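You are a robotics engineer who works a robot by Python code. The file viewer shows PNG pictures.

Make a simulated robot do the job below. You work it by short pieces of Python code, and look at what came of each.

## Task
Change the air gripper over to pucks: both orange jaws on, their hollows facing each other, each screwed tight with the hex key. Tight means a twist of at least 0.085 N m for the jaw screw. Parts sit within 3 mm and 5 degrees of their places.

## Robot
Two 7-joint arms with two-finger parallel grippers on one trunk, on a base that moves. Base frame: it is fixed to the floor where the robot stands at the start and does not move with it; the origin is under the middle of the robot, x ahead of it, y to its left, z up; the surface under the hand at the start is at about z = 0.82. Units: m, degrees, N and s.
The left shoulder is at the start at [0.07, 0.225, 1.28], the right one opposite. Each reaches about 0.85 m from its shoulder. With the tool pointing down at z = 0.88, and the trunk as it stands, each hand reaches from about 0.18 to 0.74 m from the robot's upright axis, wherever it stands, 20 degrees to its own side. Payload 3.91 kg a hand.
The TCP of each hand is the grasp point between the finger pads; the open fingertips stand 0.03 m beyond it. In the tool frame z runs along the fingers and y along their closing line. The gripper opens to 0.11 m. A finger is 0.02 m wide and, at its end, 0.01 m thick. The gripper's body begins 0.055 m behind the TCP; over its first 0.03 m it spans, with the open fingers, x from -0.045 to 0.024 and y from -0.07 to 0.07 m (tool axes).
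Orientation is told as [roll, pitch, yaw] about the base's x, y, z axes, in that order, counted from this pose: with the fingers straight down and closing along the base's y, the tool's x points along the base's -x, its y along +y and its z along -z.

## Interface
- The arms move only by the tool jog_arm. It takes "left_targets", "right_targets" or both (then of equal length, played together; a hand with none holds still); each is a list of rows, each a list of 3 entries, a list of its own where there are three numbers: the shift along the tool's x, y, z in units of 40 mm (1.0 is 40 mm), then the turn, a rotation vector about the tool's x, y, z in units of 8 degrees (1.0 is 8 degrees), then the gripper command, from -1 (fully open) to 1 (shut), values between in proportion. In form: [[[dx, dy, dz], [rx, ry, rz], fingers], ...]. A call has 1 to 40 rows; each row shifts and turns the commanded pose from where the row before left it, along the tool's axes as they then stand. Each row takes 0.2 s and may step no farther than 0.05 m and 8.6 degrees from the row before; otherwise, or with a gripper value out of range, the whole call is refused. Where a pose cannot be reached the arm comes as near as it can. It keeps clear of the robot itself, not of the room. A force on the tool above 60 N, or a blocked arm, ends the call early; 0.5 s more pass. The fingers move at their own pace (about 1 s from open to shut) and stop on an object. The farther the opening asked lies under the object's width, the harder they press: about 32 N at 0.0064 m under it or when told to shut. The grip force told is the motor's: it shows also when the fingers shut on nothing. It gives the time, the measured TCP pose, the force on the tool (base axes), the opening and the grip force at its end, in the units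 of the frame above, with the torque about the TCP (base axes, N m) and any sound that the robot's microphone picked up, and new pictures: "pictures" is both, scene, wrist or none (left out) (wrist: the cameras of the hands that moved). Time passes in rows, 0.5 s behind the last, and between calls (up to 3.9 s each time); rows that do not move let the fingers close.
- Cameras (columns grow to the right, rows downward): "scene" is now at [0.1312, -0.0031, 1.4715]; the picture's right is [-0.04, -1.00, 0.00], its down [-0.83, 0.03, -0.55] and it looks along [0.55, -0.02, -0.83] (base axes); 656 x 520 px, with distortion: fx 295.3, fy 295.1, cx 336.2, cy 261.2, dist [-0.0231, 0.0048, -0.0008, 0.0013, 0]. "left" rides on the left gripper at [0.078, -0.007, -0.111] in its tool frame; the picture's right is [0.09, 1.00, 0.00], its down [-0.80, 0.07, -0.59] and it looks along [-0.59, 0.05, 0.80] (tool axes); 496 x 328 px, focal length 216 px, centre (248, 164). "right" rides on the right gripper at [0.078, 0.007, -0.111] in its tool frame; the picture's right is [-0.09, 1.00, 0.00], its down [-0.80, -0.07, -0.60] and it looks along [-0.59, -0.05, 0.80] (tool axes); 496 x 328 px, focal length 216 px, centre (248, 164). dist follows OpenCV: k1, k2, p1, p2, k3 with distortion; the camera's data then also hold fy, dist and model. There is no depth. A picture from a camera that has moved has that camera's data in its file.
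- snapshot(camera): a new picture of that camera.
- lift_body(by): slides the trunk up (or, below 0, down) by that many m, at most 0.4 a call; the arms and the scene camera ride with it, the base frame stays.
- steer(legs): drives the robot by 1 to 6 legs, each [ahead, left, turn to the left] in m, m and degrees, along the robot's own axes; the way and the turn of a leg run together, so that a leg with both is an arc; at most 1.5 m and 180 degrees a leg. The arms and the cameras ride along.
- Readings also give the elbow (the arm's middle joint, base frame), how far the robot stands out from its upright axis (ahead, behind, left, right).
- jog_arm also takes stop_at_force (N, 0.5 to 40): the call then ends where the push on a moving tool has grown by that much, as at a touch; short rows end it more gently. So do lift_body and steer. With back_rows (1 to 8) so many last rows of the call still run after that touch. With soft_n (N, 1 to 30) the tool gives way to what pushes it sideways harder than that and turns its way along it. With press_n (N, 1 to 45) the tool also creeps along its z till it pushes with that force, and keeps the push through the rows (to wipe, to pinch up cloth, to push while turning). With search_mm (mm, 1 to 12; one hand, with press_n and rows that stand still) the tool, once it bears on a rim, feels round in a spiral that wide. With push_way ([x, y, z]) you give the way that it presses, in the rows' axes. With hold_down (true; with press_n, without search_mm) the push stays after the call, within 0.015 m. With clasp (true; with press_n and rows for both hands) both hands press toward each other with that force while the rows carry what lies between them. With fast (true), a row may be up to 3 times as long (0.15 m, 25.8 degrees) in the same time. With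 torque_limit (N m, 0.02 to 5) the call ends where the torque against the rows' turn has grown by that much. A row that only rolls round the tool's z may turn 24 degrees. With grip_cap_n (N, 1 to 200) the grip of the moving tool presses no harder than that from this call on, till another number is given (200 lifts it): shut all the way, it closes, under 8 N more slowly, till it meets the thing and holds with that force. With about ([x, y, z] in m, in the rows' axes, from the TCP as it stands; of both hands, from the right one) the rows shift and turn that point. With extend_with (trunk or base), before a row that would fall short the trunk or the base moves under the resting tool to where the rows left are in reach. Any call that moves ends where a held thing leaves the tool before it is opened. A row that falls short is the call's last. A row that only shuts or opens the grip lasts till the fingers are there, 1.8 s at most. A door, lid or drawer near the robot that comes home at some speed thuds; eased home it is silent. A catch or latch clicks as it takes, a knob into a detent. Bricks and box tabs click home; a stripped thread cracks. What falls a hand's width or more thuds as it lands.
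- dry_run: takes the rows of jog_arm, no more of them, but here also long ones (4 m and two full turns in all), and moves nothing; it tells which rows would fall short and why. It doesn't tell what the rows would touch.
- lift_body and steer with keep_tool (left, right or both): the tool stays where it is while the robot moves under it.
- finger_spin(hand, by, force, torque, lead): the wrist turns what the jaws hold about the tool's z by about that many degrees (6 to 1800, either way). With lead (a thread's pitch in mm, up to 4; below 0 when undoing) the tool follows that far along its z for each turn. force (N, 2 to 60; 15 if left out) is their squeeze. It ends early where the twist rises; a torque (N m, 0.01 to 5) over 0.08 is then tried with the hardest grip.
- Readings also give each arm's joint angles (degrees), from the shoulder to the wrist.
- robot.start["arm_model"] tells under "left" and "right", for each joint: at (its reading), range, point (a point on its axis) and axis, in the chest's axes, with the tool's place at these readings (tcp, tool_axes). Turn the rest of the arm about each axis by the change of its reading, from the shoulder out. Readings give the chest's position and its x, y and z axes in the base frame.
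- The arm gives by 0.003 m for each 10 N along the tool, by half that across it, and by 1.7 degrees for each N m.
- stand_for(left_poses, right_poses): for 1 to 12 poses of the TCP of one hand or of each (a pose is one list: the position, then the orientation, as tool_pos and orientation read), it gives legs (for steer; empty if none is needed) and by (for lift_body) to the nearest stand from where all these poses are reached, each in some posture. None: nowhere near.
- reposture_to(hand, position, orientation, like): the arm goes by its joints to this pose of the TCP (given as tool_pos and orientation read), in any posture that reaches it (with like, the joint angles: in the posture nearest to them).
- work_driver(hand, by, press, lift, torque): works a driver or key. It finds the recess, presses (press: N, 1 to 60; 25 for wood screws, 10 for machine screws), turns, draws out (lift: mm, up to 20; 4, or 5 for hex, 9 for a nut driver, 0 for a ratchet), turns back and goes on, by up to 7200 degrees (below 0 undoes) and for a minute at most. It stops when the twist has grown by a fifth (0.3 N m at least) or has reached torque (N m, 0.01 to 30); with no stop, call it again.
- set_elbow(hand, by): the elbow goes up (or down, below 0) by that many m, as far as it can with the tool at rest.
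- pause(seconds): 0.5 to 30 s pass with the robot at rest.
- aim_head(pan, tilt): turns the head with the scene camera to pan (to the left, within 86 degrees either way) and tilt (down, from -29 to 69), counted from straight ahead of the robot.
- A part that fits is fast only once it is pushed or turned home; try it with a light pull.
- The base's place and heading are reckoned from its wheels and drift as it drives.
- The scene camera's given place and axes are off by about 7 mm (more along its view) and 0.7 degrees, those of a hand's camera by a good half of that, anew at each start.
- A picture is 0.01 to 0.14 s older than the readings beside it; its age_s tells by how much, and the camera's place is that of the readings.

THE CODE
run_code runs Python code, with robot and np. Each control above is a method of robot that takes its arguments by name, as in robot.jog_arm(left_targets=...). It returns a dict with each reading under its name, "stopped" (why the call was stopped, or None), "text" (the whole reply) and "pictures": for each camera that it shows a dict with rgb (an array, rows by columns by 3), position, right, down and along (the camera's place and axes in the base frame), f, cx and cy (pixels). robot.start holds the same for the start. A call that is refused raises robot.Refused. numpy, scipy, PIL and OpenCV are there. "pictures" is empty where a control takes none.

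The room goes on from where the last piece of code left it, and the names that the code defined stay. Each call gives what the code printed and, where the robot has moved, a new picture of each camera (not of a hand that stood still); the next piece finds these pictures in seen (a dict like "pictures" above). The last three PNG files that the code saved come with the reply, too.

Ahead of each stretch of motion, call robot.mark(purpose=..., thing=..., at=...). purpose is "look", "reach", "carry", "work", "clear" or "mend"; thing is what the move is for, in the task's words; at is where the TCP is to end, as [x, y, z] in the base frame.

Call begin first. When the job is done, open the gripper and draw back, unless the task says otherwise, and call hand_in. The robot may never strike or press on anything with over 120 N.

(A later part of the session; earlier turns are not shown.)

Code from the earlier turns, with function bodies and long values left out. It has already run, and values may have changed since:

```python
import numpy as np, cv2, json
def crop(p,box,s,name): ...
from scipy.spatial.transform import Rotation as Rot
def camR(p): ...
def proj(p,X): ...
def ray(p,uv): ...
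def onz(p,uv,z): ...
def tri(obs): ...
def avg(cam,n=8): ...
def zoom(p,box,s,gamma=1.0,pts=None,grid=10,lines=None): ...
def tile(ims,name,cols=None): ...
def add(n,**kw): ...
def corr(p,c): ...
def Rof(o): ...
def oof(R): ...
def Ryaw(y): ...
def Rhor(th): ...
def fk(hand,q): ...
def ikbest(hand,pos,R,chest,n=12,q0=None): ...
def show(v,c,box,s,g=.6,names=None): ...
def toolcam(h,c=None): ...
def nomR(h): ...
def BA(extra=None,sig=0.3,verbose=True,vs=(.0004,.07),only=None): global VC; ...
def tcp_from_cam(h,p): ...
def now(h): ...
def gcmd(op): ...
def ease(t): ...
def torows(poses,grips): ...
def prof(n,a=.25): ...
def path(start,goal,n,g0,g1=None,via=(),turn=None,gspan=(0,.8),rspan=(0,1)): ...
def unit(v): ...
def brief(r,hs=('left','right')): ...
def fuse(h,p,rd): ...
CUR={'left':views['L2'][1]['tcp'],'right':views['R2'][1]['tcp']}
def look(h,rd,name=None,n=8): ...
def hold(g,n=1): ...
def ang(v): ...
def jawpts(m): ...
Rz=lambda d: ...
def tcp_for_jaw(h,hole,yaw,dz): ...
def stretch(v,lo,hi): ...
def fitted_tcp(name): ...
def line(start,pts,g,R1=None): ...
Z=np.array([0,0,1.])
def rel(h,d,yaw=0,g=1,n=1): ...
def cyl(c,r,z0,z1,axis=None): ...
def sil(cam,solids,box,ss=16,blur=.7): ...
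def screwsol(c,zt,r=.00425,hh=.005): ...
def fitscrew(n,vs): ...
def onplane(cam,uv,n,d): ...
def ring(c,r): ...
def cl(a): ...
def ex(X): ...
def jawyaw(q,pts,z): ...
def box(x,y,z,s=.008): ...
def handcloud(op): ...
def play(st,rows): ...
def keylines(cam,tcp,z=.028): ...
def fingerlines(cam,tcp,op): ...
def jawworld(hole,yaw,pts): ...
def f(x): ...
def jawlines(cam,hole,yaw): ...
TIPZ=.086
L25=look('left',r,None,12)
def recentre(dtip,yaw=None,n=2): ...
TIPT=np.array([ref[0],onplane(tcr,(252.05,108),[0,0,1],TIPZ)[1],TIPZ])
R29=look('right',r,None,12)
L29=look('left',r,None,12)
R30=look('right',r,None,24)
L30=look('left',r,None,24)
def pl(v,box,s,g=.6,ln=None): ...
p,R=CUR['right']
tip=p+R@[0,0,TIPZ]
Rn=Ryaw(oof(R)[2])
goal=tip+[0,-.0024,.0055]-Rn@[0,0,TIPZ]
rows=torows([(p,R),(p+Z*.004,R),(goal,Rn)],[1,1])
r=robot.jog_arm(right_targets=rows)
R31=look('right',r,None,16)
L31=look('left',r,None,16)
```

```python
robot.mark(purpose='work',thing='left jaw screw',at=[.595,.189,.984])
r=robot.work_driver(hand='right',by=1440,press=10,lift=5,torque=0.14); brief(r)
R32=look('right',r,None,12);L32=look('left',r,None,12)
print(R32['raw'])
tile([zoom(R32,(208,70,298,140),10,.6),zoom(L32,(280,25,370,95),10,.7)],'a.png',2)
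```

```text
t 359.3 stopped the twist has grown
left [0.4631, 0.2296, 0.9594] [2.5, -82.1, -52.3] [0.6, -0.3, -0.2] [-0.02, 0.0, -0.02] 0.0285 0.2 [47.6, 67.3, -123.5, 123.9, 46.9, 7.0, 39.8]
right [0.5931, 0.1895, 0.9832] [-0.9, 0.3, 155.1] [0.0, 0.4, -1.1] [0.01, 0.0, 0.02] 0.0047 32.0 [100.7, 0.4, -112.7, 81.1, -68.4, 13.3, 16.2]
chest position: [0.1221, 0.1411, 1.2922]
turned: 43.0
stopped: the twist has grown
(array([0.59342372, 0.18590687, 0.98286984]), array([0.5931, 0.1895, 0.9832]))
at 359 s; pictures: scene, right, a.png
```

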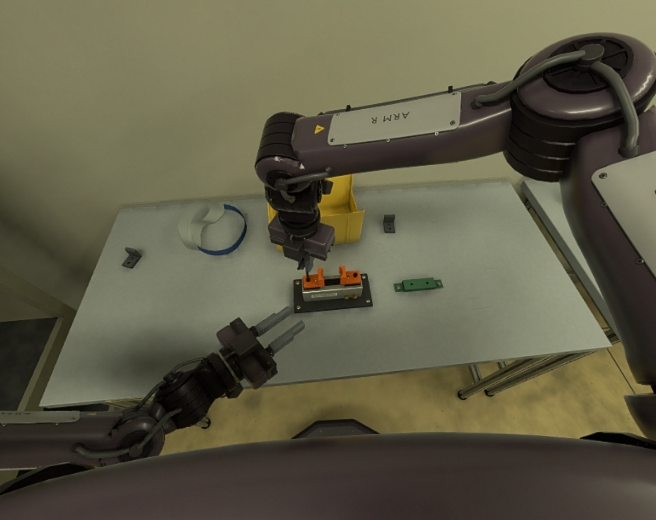

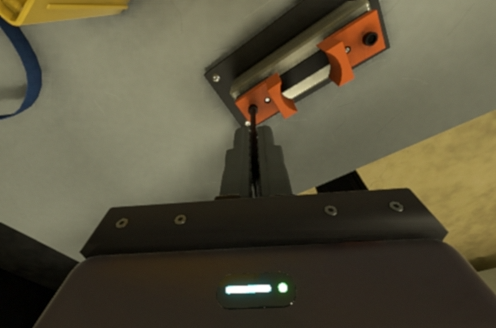

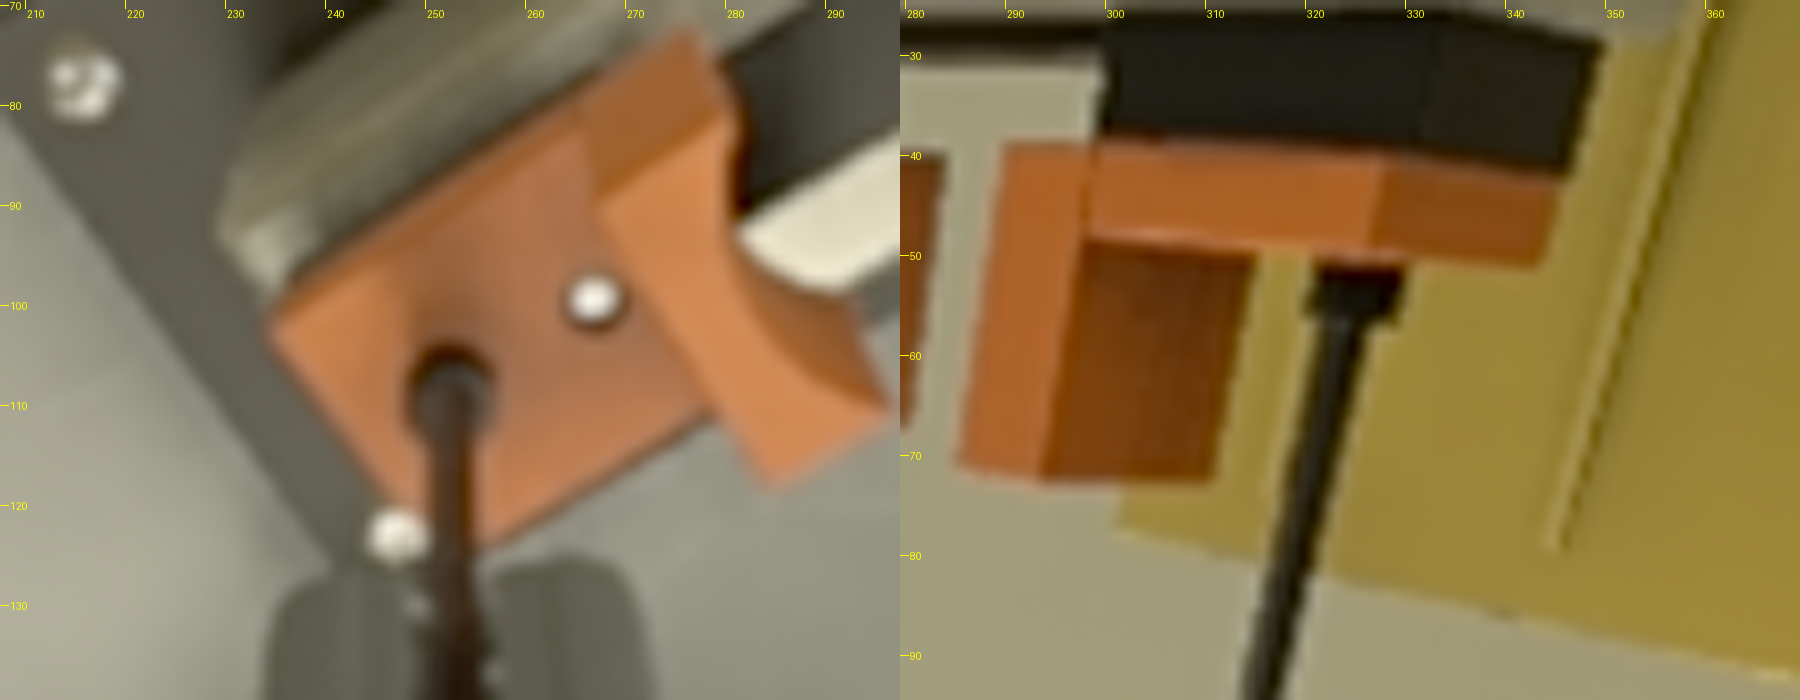

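```python
robot.mark(purpose='work',thing='left jaw screw',at=CUR['right'][0].round(4).tolist())
y0=r['right_orientation'][2]; j0=r['right_joint angles'][6]
r=robot.jog_arm(right_targets=[[[0,0,0],[0,0,.8/8],1] for i in range(30)],torque_limit=0.12,about=[.0008,0,TIPZ]); brief(r,['right'])
print('turned',y0-r['right_orientation'][2])
R33=look('right',r,None,8);L33=look('left',r,None,8)
tile([zoom(R33,(208,70,298,140),10,.6),zoom(L33,(280,25,370,95),10,.7)],'a.png',2)
```

```text
t 360.7 stopped stopped in row 4 (right hand): the torque grew by the amount asked; the commanded pose is now the measured one
right [0.5928, 0.1895, 0.9832] [-1.1, 0.5, 152.9] [-0.1, 0.5, -1.2] [-0.04, 0.01, 0.05] 0.0047 31.8 [100.5, 0.6, -112.3, 81.3, -68.7, 12.6, 18.4]
right joints allow a turn about the tool's z of: [160.0, -220.0]
chest position: [0.1221, 0.1411, 1.2924]
stopped in row 4 (right hand): the torque grew by the amount asked; the commanded pose is now the measured one
turned 2.1999999999999886
at 361 s; pictures: scene, a.png
```

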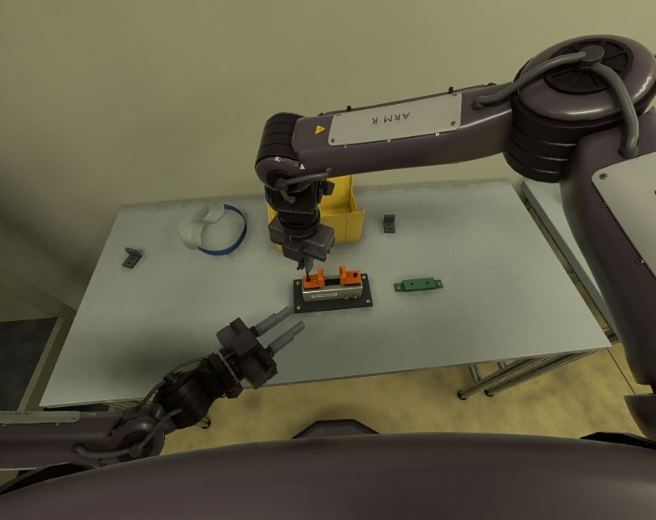

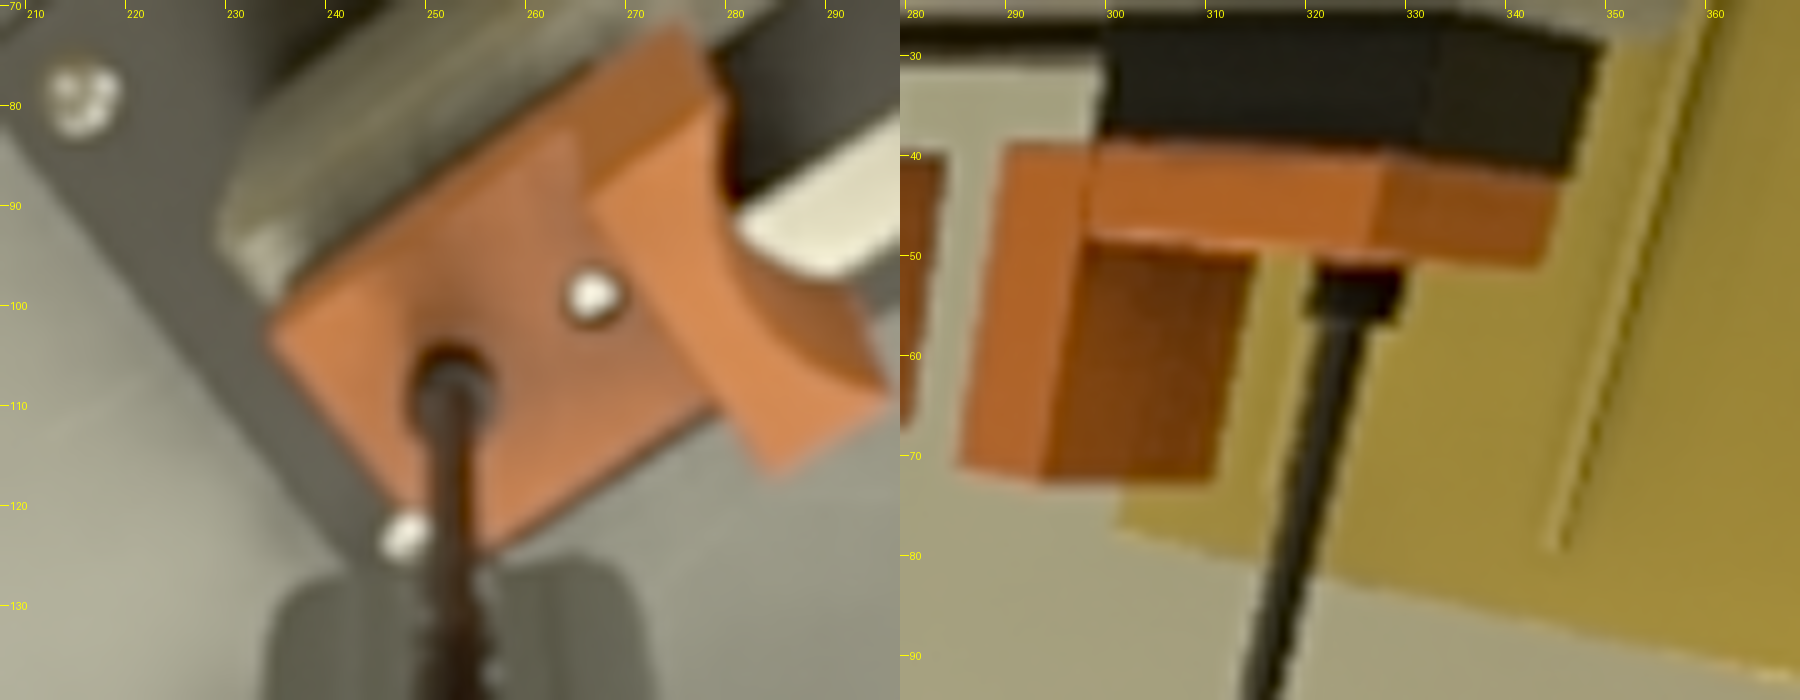

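```python
p,R=CUR['right']; up=(p-R[:,2]*.008,R)
HD2=(np.array([.601,.0802,.9950]),Ryaw(236))
rows=torows([(p,R),(p-R[:,2]*.003,R),up],[1,1])+path(up,HD2,14,1,via=[up[0]+Z*.05,HD2[0]+Z*.055])
for q_,R_ in play((p,R),rows): print(np.round((q_+R_@TIPT)[1:],3),end=' ')
robot.mark(purpose='carry',thing='hex key',at=HD2[0].round(4).tolist())
r=robot.jog_arm(right_targets=rows); brief(r,['right'])
R34=look('right',r,None,16);L34=look('left',r,None,16); print(HD2[0],R34['raw'])
tile([pl(R34,(232,87,272,127),20),pl(L34,(236,34,276,74),20,.7)],'a.png',2)
```

```text
[0.189 0.9  ] [0.189 0.905] [0.189 0.909] [0.187 0.916] [0.182 0.925] [0.173 0.934] [0.161 0.941] [0.149 0.945] [0.136 0.946] [0.123 0.946] [0.11  0.944] [0.098 0.938] [0.088 0.929] [0.083 0.92 ] [0.082 0.913] [0.081 0.909] t 364.3 stopped None
right [0.6002, 0.0814, 0.9941] [0.1, 0.1, -124.1] [0.2, 0.1, -0.5] [0.04, 0.03, 0.01] 0.0047 32.2 [113.1, 13.6, -127.1, 96.1, -56.5, 18.9, -65.1]
right joints allow a turn about the tool's z of: [250.0, -120.0]
chest position: [0.1233, 0.1399, 1.2925]
[0.601  0.0802 0.995 ] (array([0.60111708, 0.07953352, 0.99460975]), array([0.6002, 0.0814, 0.9941]))
at 364 s; pictures: scene, right, a.png
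```

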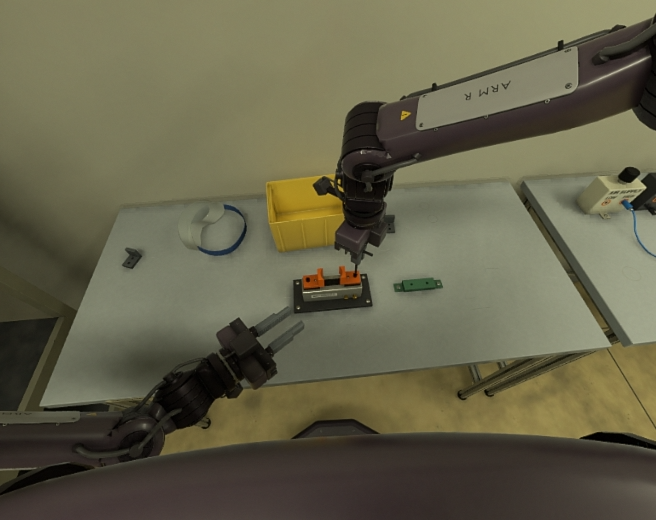

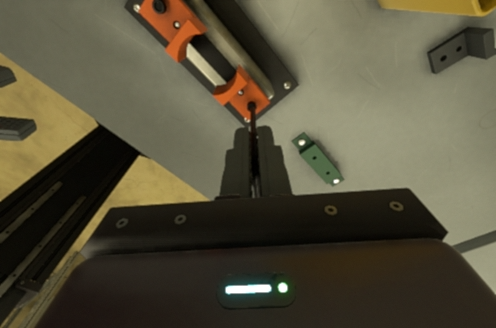

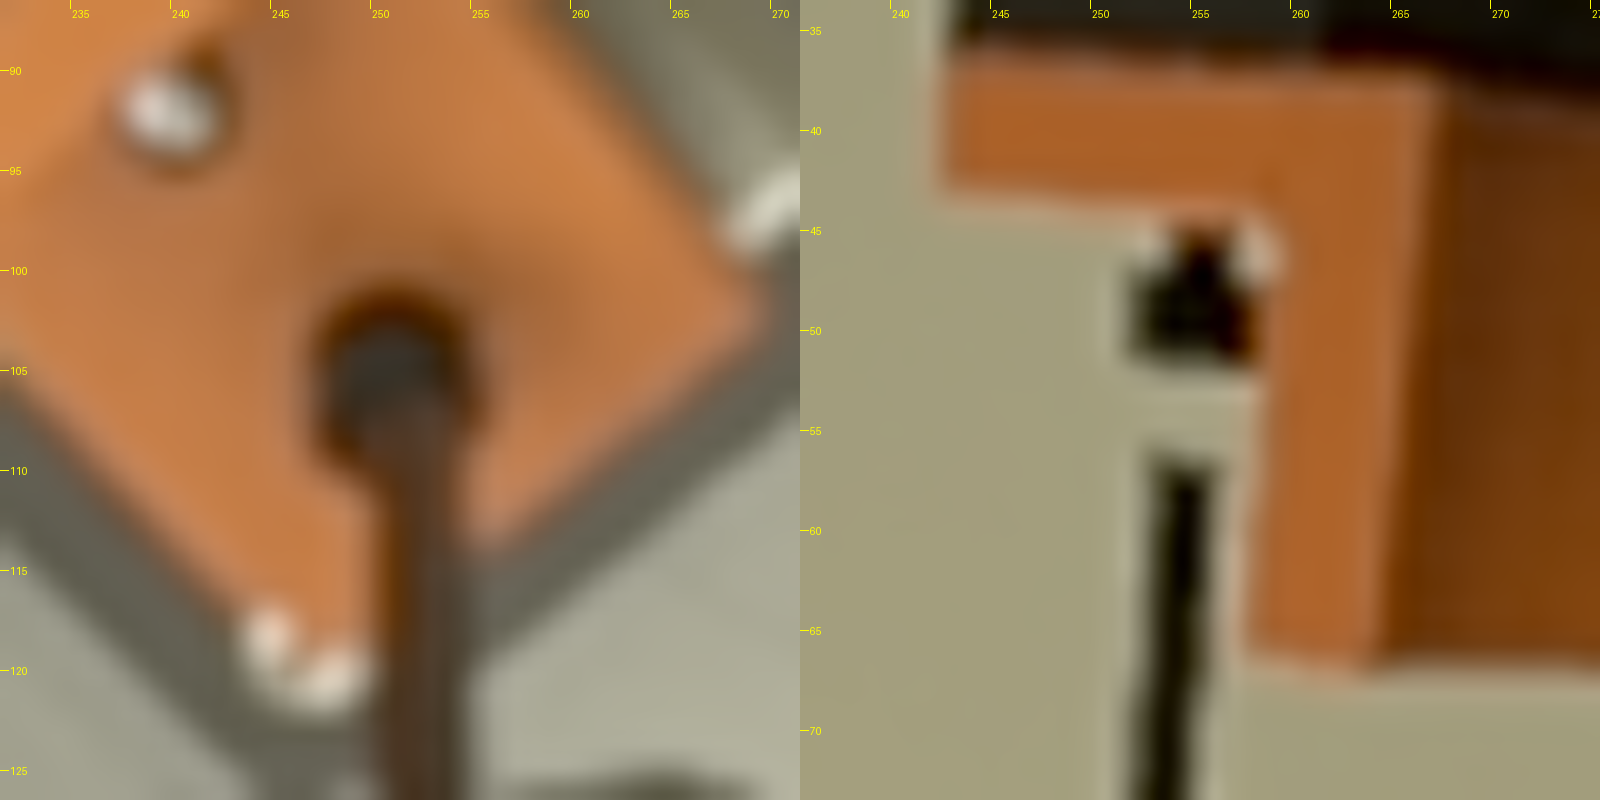

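```python
robot.mark(purpose='work',thing='right jaw screw',at=[.601,.081,.984])
r=robot.work_driver(hand='right',by=3600,press=10,lift=5,torque=0.14); brief(r,['right'])
R35=look('right',r,None,16);L35=look('left',r,None,16); print(R35['raw'])
tile([pl(R35,(232,87,272,127),20),pl(L35,(236,34,276,74),20,.7)],'a.png',2)
```

```text
t 426.9 stopped the bit has found no recess
right [0.5995, 0.0821, 0.9913] [0.1, 0.1, 143.4] [-0.7, -0.3, -0.6] [0.01, 0.01, 0.03] 0.0047 31.8 [101.3, 18.6, -111.9, 92.7, -71.3, 9.6, 20.2]
chest position: [0.1224, 0.1391, 1.2944]
turned: 0.0
stopped: the bit has found no recess
(array([0.60112835, 0.08108356, 0.99111823]), array([0.5995, 0.0821, 0.9913]))
at 427 s; pictures: scene, right, a.png
```

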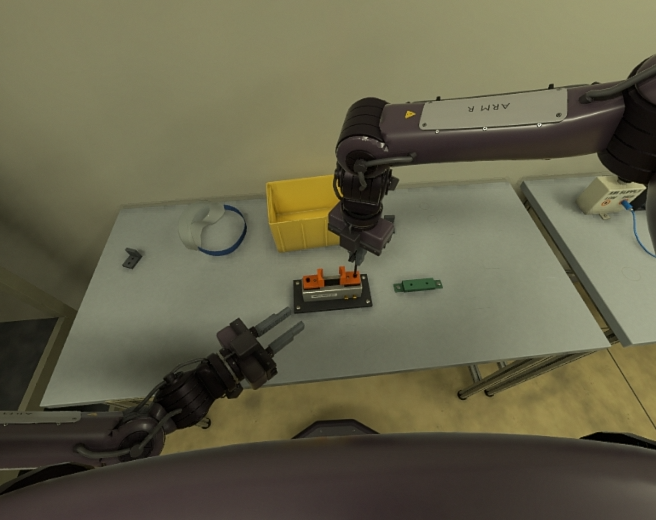

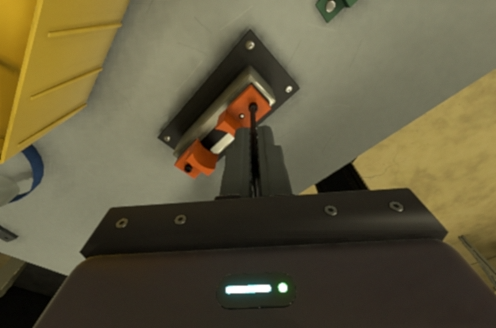

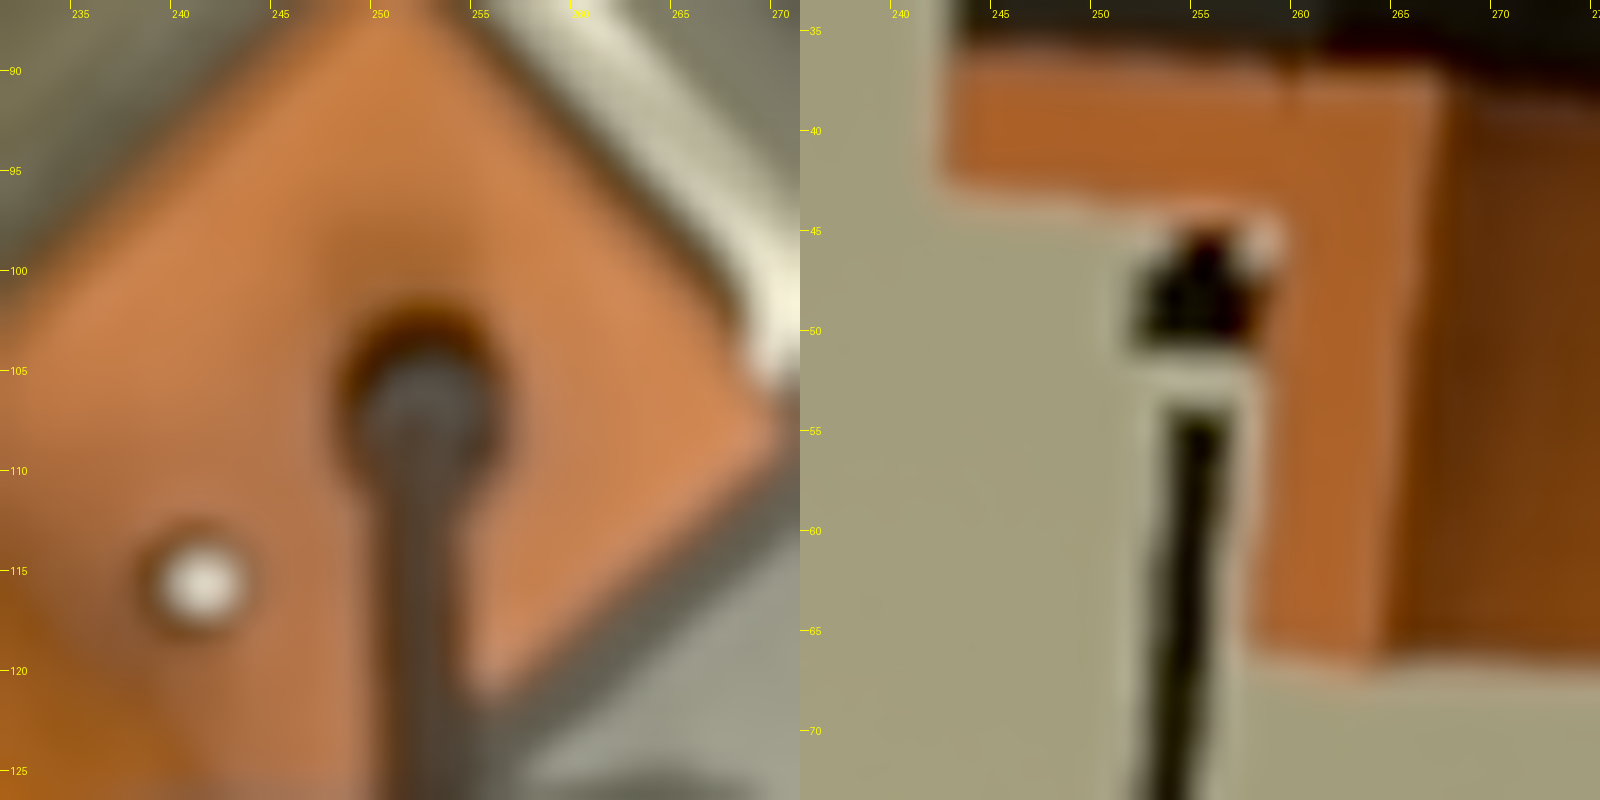

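```python
robot.mark(purpose='mend',thing='right jaw screw',at=[.601,.0815,.985])
p,R=CUR['right']; d=R@[.0002,.0005,0]
r=robot.jog_arm(right_targets=line((p,R),[p+d-Z*z for z in np.arange(.001,.0091,.001)],1),stop_at_force=3); brief(r,['right'])
R36=look('right',r,None,16);L36=look('left',r,None,16); print(R36['raw'])
tile([pl(R36,(232,87,272,127),20),pl(L36,(236,34,276,74),20,.7)],'a.png',2)
```

```text
t 428.7 stopped stopped in row 6 (right hand): the force on the tool changed by as much as was asked; the commanded pose now lies on the row's line, as far along as the tool got
right [0.6008, 0.082, 0.988] [0.1, 0.0, 143.4] [-0.5, -0.3, -0.8] [-0.01, 0.0, -0.04] 0.0047 32.2 [100.9, 18.6, -112.0, 92.5, -71.0, 9.3, 20.1]
right joints allow a turn about the tool's z of: [150.0, -210.0]
chest position: [0.1225, 0.1391, 1.2944]
stopped in row 6 (right hand): the force on the tool changed by as much as was asked; the commanded pose now lies on the row's line, as far along as the tool got
(array([0.60059838, 0.08015906, 0.98827492]), array([0.6008, 0.082 , 0.988 ]))
at 429 s; pictures: scene, right, a.png
```

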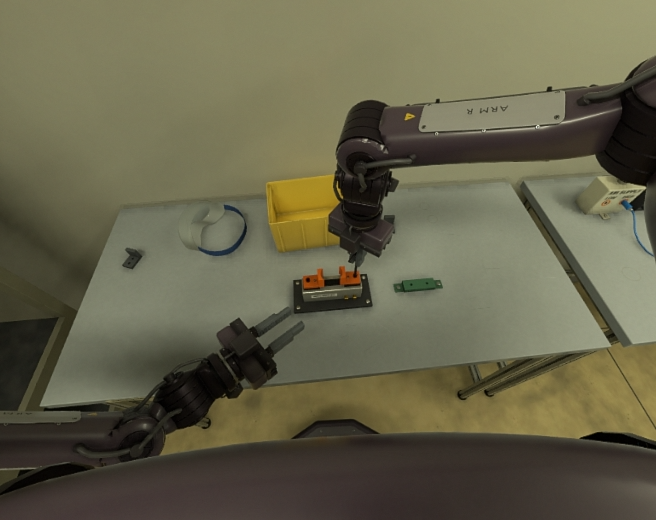

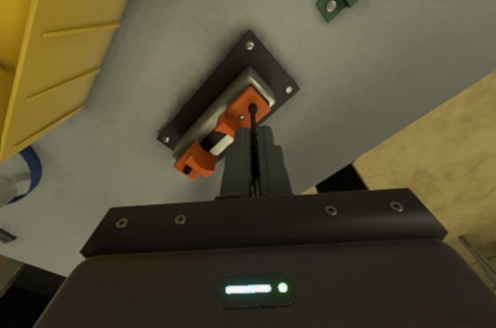

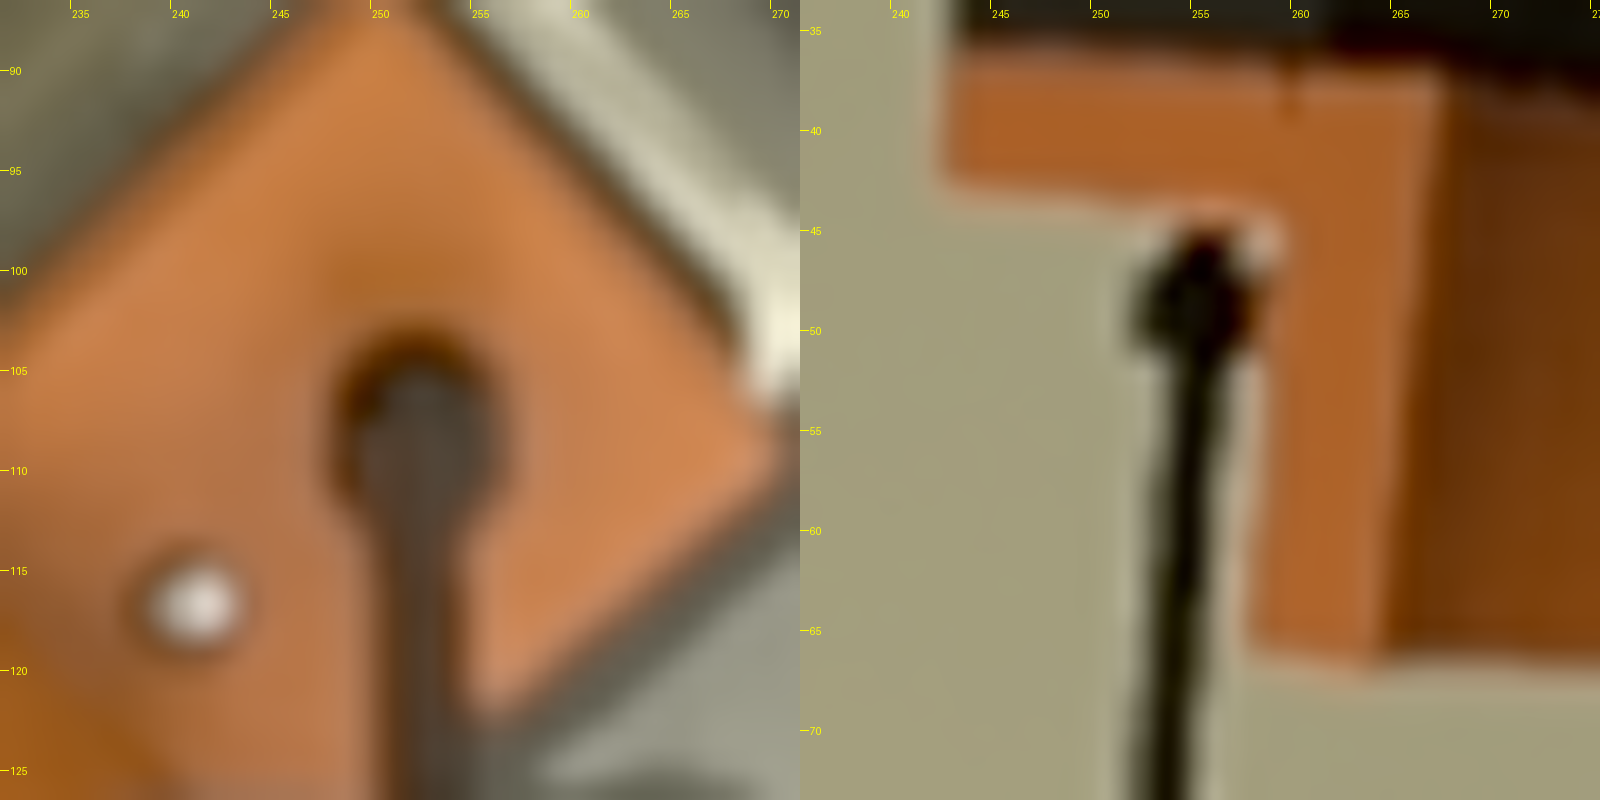

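```python
ABT=[.0009,-.0002,TIPZ]
r=robot.jog_arm(right_targets=[[[0,0,0],[0,0,4/8],1] for i in range(18)],press_n=3,about=ABT); brief(r,['right'])
R37=look('right',r,None,16);L37=look('left',r,None,16); print(R37['raw'])
tile([pl(R37,(232,87,272,127),20),pl(L37,(236,34,276,74),20,.7)],'a.png',2)
```

```text
t 432.7 stopped None
right [0.6014, 0.0826, 0.9867] [0.1, 0.1, 71.2] [-2.8, -0.3, 2.1] [-0.05, 0.12, -0.03] 0.0047 32.2 [92.7, 20.5, -101.2, 90.0, -79.8, 2.6, 88.3]
right joints allow a turn about the tool's z of: [80.0, -280.0]
chest position: [0.1221, 0.1392, 1.2944]
(array([0.60166106, 0.0803107 , 0.98871506]), array([0.6014, 0.0826, 0.9867]))
at 433 s; pictures: scene, right, a.png
```

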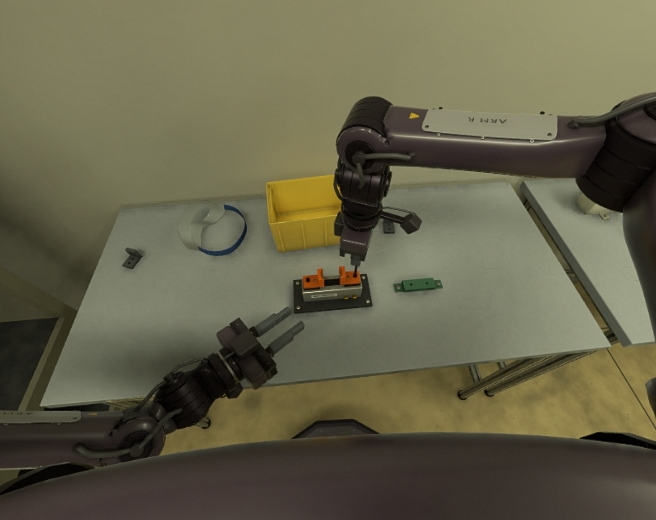

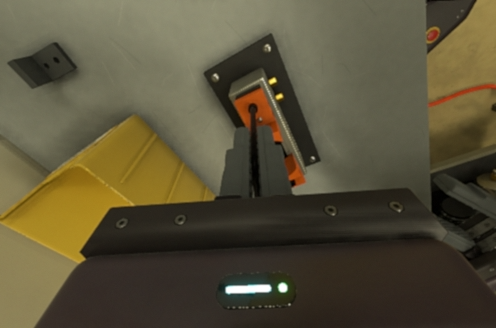

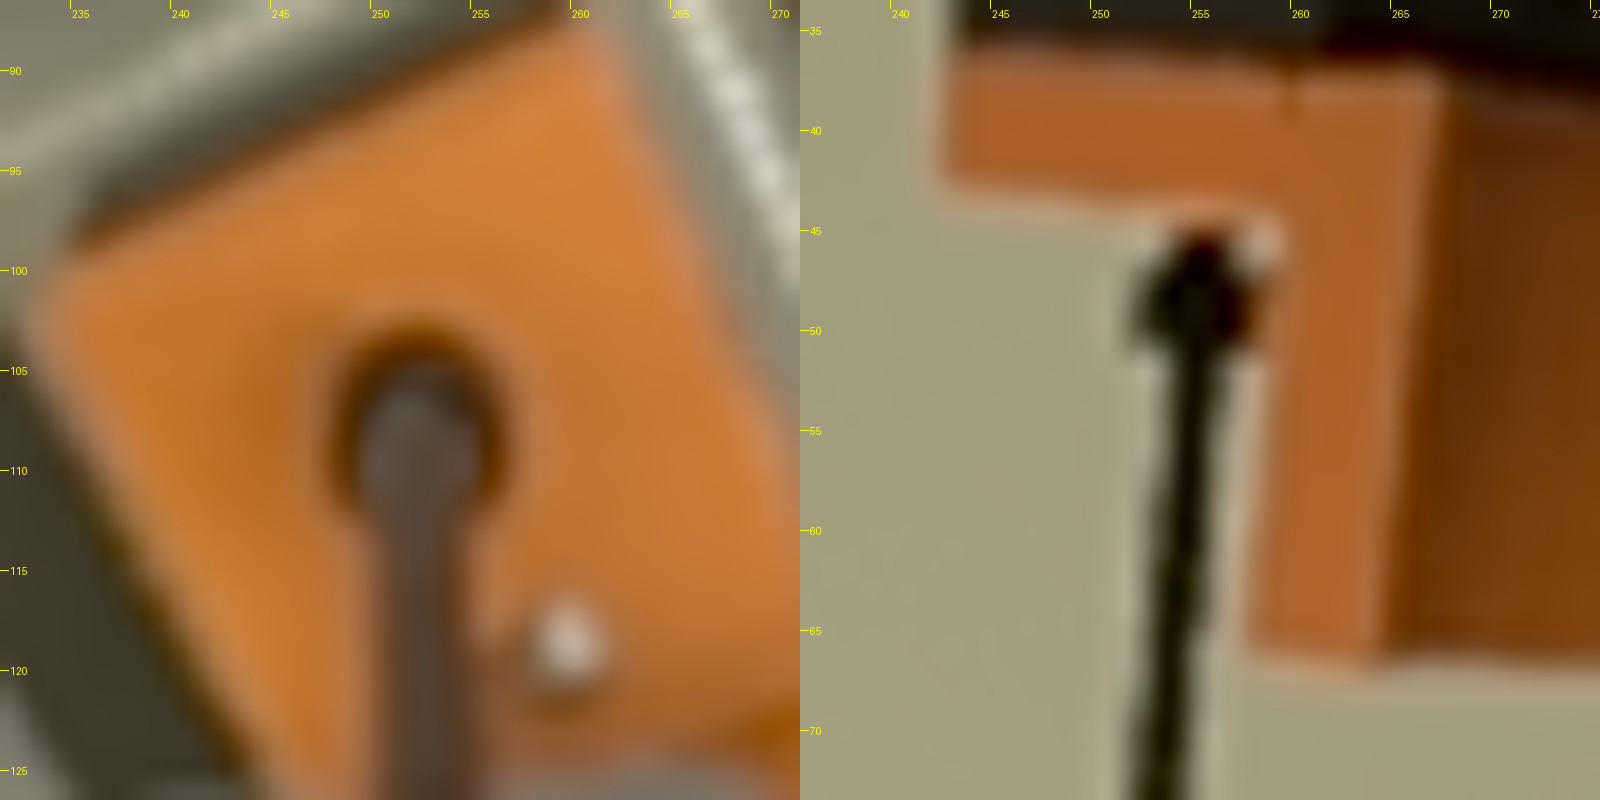

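```python
def prof_(v,cols):
    return v['rgb'][34:60,cols,:].mean(1)
for n_,v in(('L25',L25),('L33',L33),('L34',L34),('L35',L35),('L36',L36),('L37',L37)):
    g=v['rgb'].astype(float)
    # foot's upper edge from the blue channel, left of the screw
    b=g[38:50,245:250,2].mean(1); lo,hi=b[1:3].mean(),b[-3:].mean(); edge=49.5-np.clip((b-lo)/(hi-lo),-.3,1.3)[2:].sum()
    bg=g[47:54,246:250,0].mean(); a=(bg-g[45:56,252:254,0].mean(1))/bg; a[a<.05]=0
    full=(bg-g[44:53,251:259,0])/bg
    print(n_,'edge',round(edge,2),'head centre',round((a*np.arange(45,56)).sum()/a.sum()-edge,2),np.round(a,2))
```

```text
L25 edge 43.13 head centre 6.14 [0.   0.   0.26 0.48 0.59 0.61 0.43 0.06 0.   0.   0.  ]
L33 edge 43.24 head centre 6.12 [0.   0.   0.25 0.49 0.59 0.62 0.47 0.11 0.   0.   0.  ]
L34 edge 43.36 head centre 5.96 [0.   0.   0.3  0.57 0.61 0.62 0.52 0.14 0.   0.   0.  ]
L35 edge 43.21 head centre 5.88 [0.   0.   0.3  0.48 0.51 0.58 0.35 0.   0.   0.   0.  ]
L36 edge 43.15 head centre 5.94 [0.   0.   0.3  0.49 0.59 0.59 0.35 0.   0.   0.   0.  ]
L37 edge 43.24 head centre 5.77 [0.   0.   0.3  0.49 0.59 0.56 0.28 0.   0.   0.   0.  ]
at 433 s; pictures: none, as the robot has not moved
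```

```python
ABT=[.0005,-.0002,TIPZ]
def stroke(deg,step,shift=(0,0,0)):
    n=int(round(abs(deg)/step)); p,R=CUR['right']; rows=[[[0,0,0],[0,0,deg/n/8],1] for i in range(n)]
    rows[0][0]=(R.T@np.array(shift)/.04).tolist(); return rows
def headpx(v):
    g=v['rgb'].astype(float); b=g[38:50,245:250,2].mean(1); lo,hi=b[1:3].mean(),b[-3:].mean(); edge=49.5-np.clip((b-lo)/(hi-lo),-.3,1.3)[2:].sum()
    bg=g[47:54,246:250,0].mean(); a=(bg-g[45:56,252:254,0].mean(1))/bg; a[a<.05]=0
    return round((a*np.arange(45,56)).sum()/a.sum()-edge,2)
def both(r,name='a.png'):
    a=look('right',r,None,12);b=look('left',r,None,16); print('tcp',CUR['right'][0].round(4),oof(CUR['right'][1]).round(1),'head',headpx(b))
    tile([pl(a,(232,87,272,127),16),pl(b,(236,34,276,74),16,.7)],name,2); return a,b
robot.mark(purpose='work',thing='right jaw screw',at=[.601,.0815,.985])
r=robot.jog_arm(right_targets=stroke(48,5,[-.0013,0,0]),press_n=8,about=ABT); brief(r,['right'])
R38,L38=both(r)
```

```text
t 435.1 stopped None
right [0.6015, 0.0824, 0.9866] [0.0, 0.2, 23.6] [-1.4, 0.5, 6.1] [0.02, 0.11, -0.01] 0.0047 32.2 [88.1, 21.0, -95.0, 88.7, -84.3, -1.7, 134.1]
right joints allow a turn about the tool's z of: [30.0, -330.0]
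chest position: [0.1217, 0.1406, 1.2938]
tcp [0.602  0.0816 0.9871] [-0.   0.1 23.6] head 5.77
at 435 s; pictures: scene, right, a.png
```

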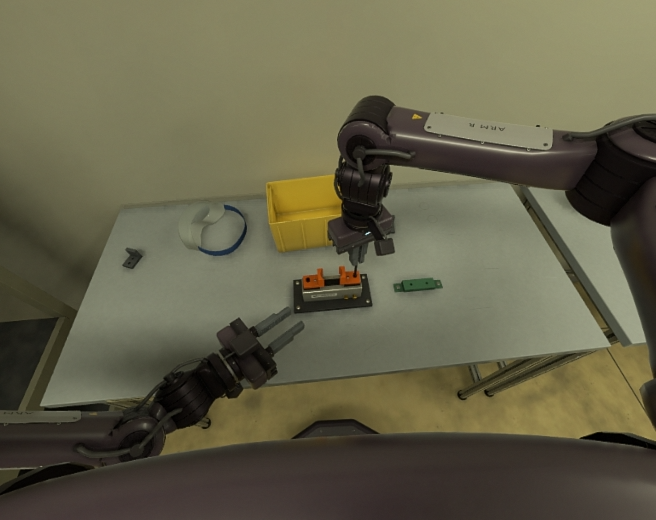

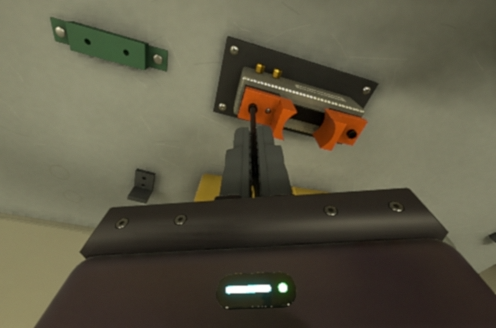

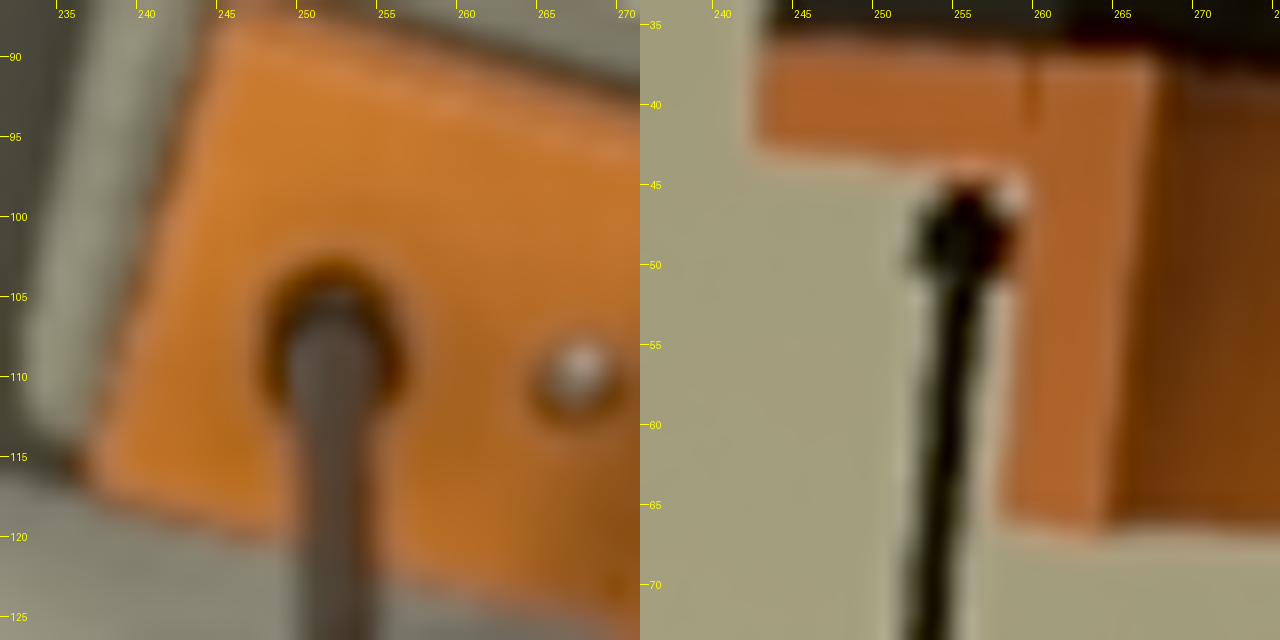

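```python
def windback(deg,shift,lift=.0065,down=0):
    p,R=CUR['right']; n=int(np.ceil(abs(deg)/19))+1; s=np.diff(prof(n,.15))
    rows=[[[0,0,-lift/2/.04],[0,0,0],1]]*2+[[[0,0,0],[0,0,-deg*k/8],1] for k in s]
    R2=R@Rot.from_rotvec([0,0,-np.radians(deg)]).as_matrix(); Rn=Ryaw(oof(R2)[2])
    rows.append([(R2.T@(np.array(shift)-Z*down)/.04).tolist(),[0,0,0],1]); return rows
r=robot.jog_arm(right_targets=windback(265,[-.0016,-.001,0])); brief(r,['right'])
R39,L39=both(r)
```

```text
t 439.2 stopped None
right [0.599, 0.0801, 0.9912] [-0.1, -0.2, -71.7] [0.4, -0.2, -0.2] [-0.01, 0.01, 0.0] 0.0047 32.2 [112.7, 13.1, -127.5, 96.0, -56.2, 18.6, -117.1]
right joints allow a turn about the tool's z of: [300.0, -60.0]
chest position: [0.1221, 0.1394, 1.2948]
tcp [0.5992 0.0797 0.9912] [ -0.1  -0.2 -71.7] head 6.59
at 439 s; pictures: scene, right, a.png
```

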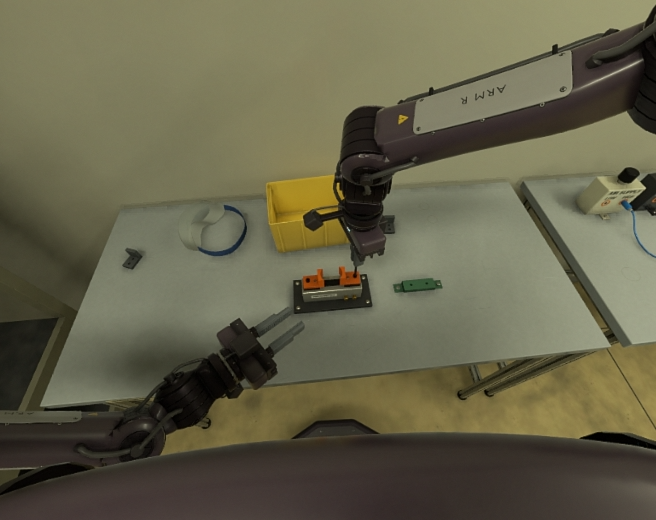

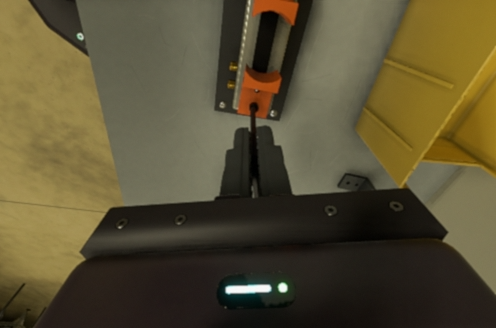

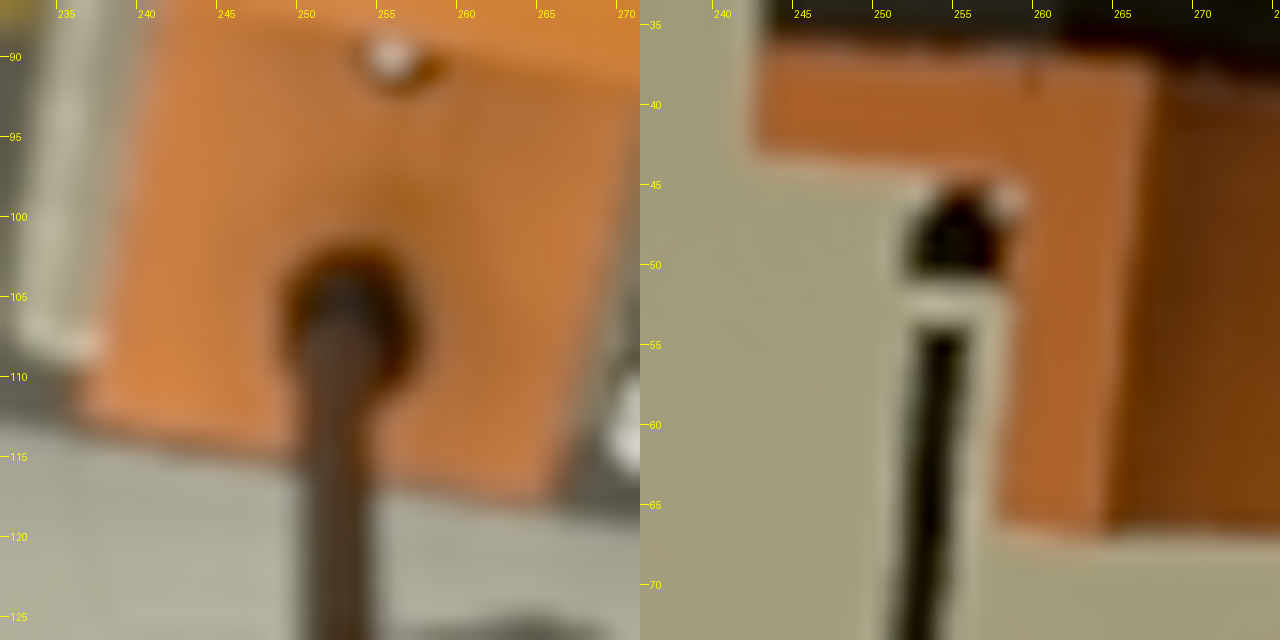

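```python
def setin(dx,dy,depth=.010):
    p,R=CUR['right']; d=R@[dx,dy,0]
    return robot.jog_arm(right_targets=line((p,R),[p+d]+[p+d-Z*z for z in np.arange(.0012,depth,.0012)],1),stop_at_force=4)
r=setin(-.0003,.0013); brief(r,['right'])
R40,L40=both(r)
```

```text
t 441.1 stopped stopped in row 7 (right hand): the force on the tool changed by as much as was asked; the commanded pose now lies on the row's line, as far along as the tool got
right [0.5995, 0.0808, 0.9874] [-0.1, -0.2, -71.8] [-0.4, -0.1, -0.9] [-0.02, -0.01, 0.01] 0.0047 32.4 [112.2, 12.8, -127.7, 95.4, -55.9, 18.4, -117.3]
right joints allow a turn about the tool's z of: [300.0, -60.0]
chest position: [0.1218, 0.1397, 1.2947]
stopped in row 7 (right hand): the force on the tool changed by as much as was asked; the commanded pose now lies on the row's line, as far along as the tool got
tcp [0.6002 0.08   0.9872] [ -0.   -0.2 -71.7] head 6.04
at 441 s; pictures: scene, right, a.png
```

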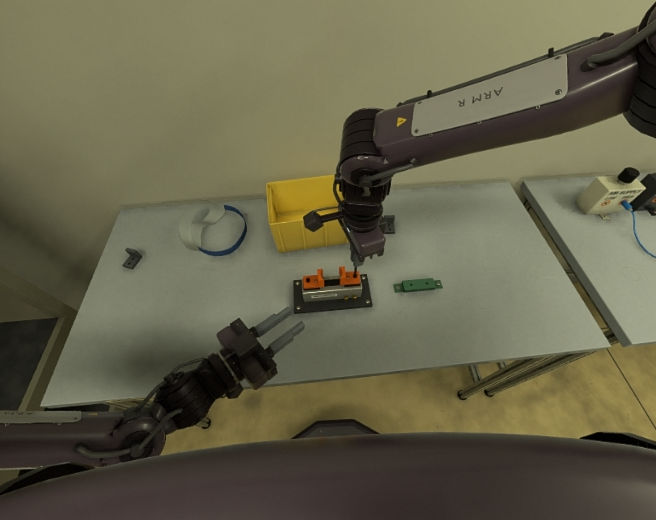

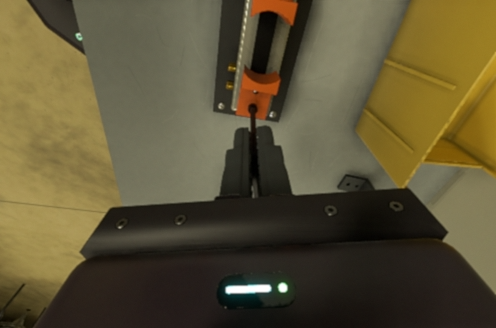

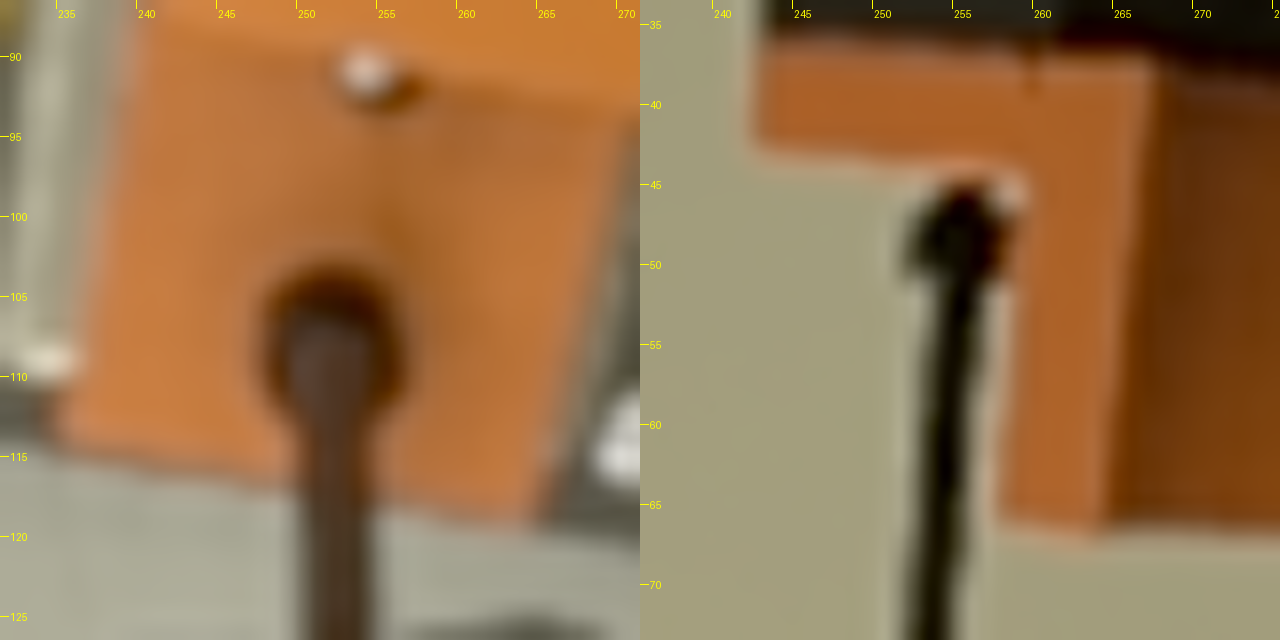

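```python
def peck(deg,depth=.0075):
    rows=[[[0,0,-.002/.04],[0,0,0],1],[[0,0,0],[0,0,deg/8],1],[[0,0,0],[0,0,0],1]]
    robot.jog_arm(right_targets=rows)
    return robot.jog_arm(right_targets=[[[0,0,.0012/.04],[0,0,0],1] for z in np.arange(.0012,depth+.002,.0012)],stop_at_force=4)
r=peck(-17); brief(r,['right'])
R41,L41=both(r)
```

```text
t 443.4 stopped stopped in row 5 (right hand): the force on the tool changed by as much as was asked; the commanded pose now lies on the row's line, as far along as the tool got
right [0.6007, 0.0817, 0.9889] [-0.2, -0.2, -54.8] [0.2, 0.7, -0.9] [-0.05, -0.03, -0.01] 0.0047 31.9 [112.5, 12.6, -127.9, 95.3, -55.8, 18.8, -134.1]
right joints allow a turn about the tool's z of: [320.0, -50.0]
chest position: [0.1224, 0.1411, 1.2931]
stopped in row 5 (right hand): the force on the tool changed by as much as was asked; the commanded pose now lies on the row's line, as far along as the tool got
tcp [0.6011 0.0812 0.9885] [ -0.2  -0.2 -54.8] head 5.56
at 443 s; pictures: scene, right, a.png
```

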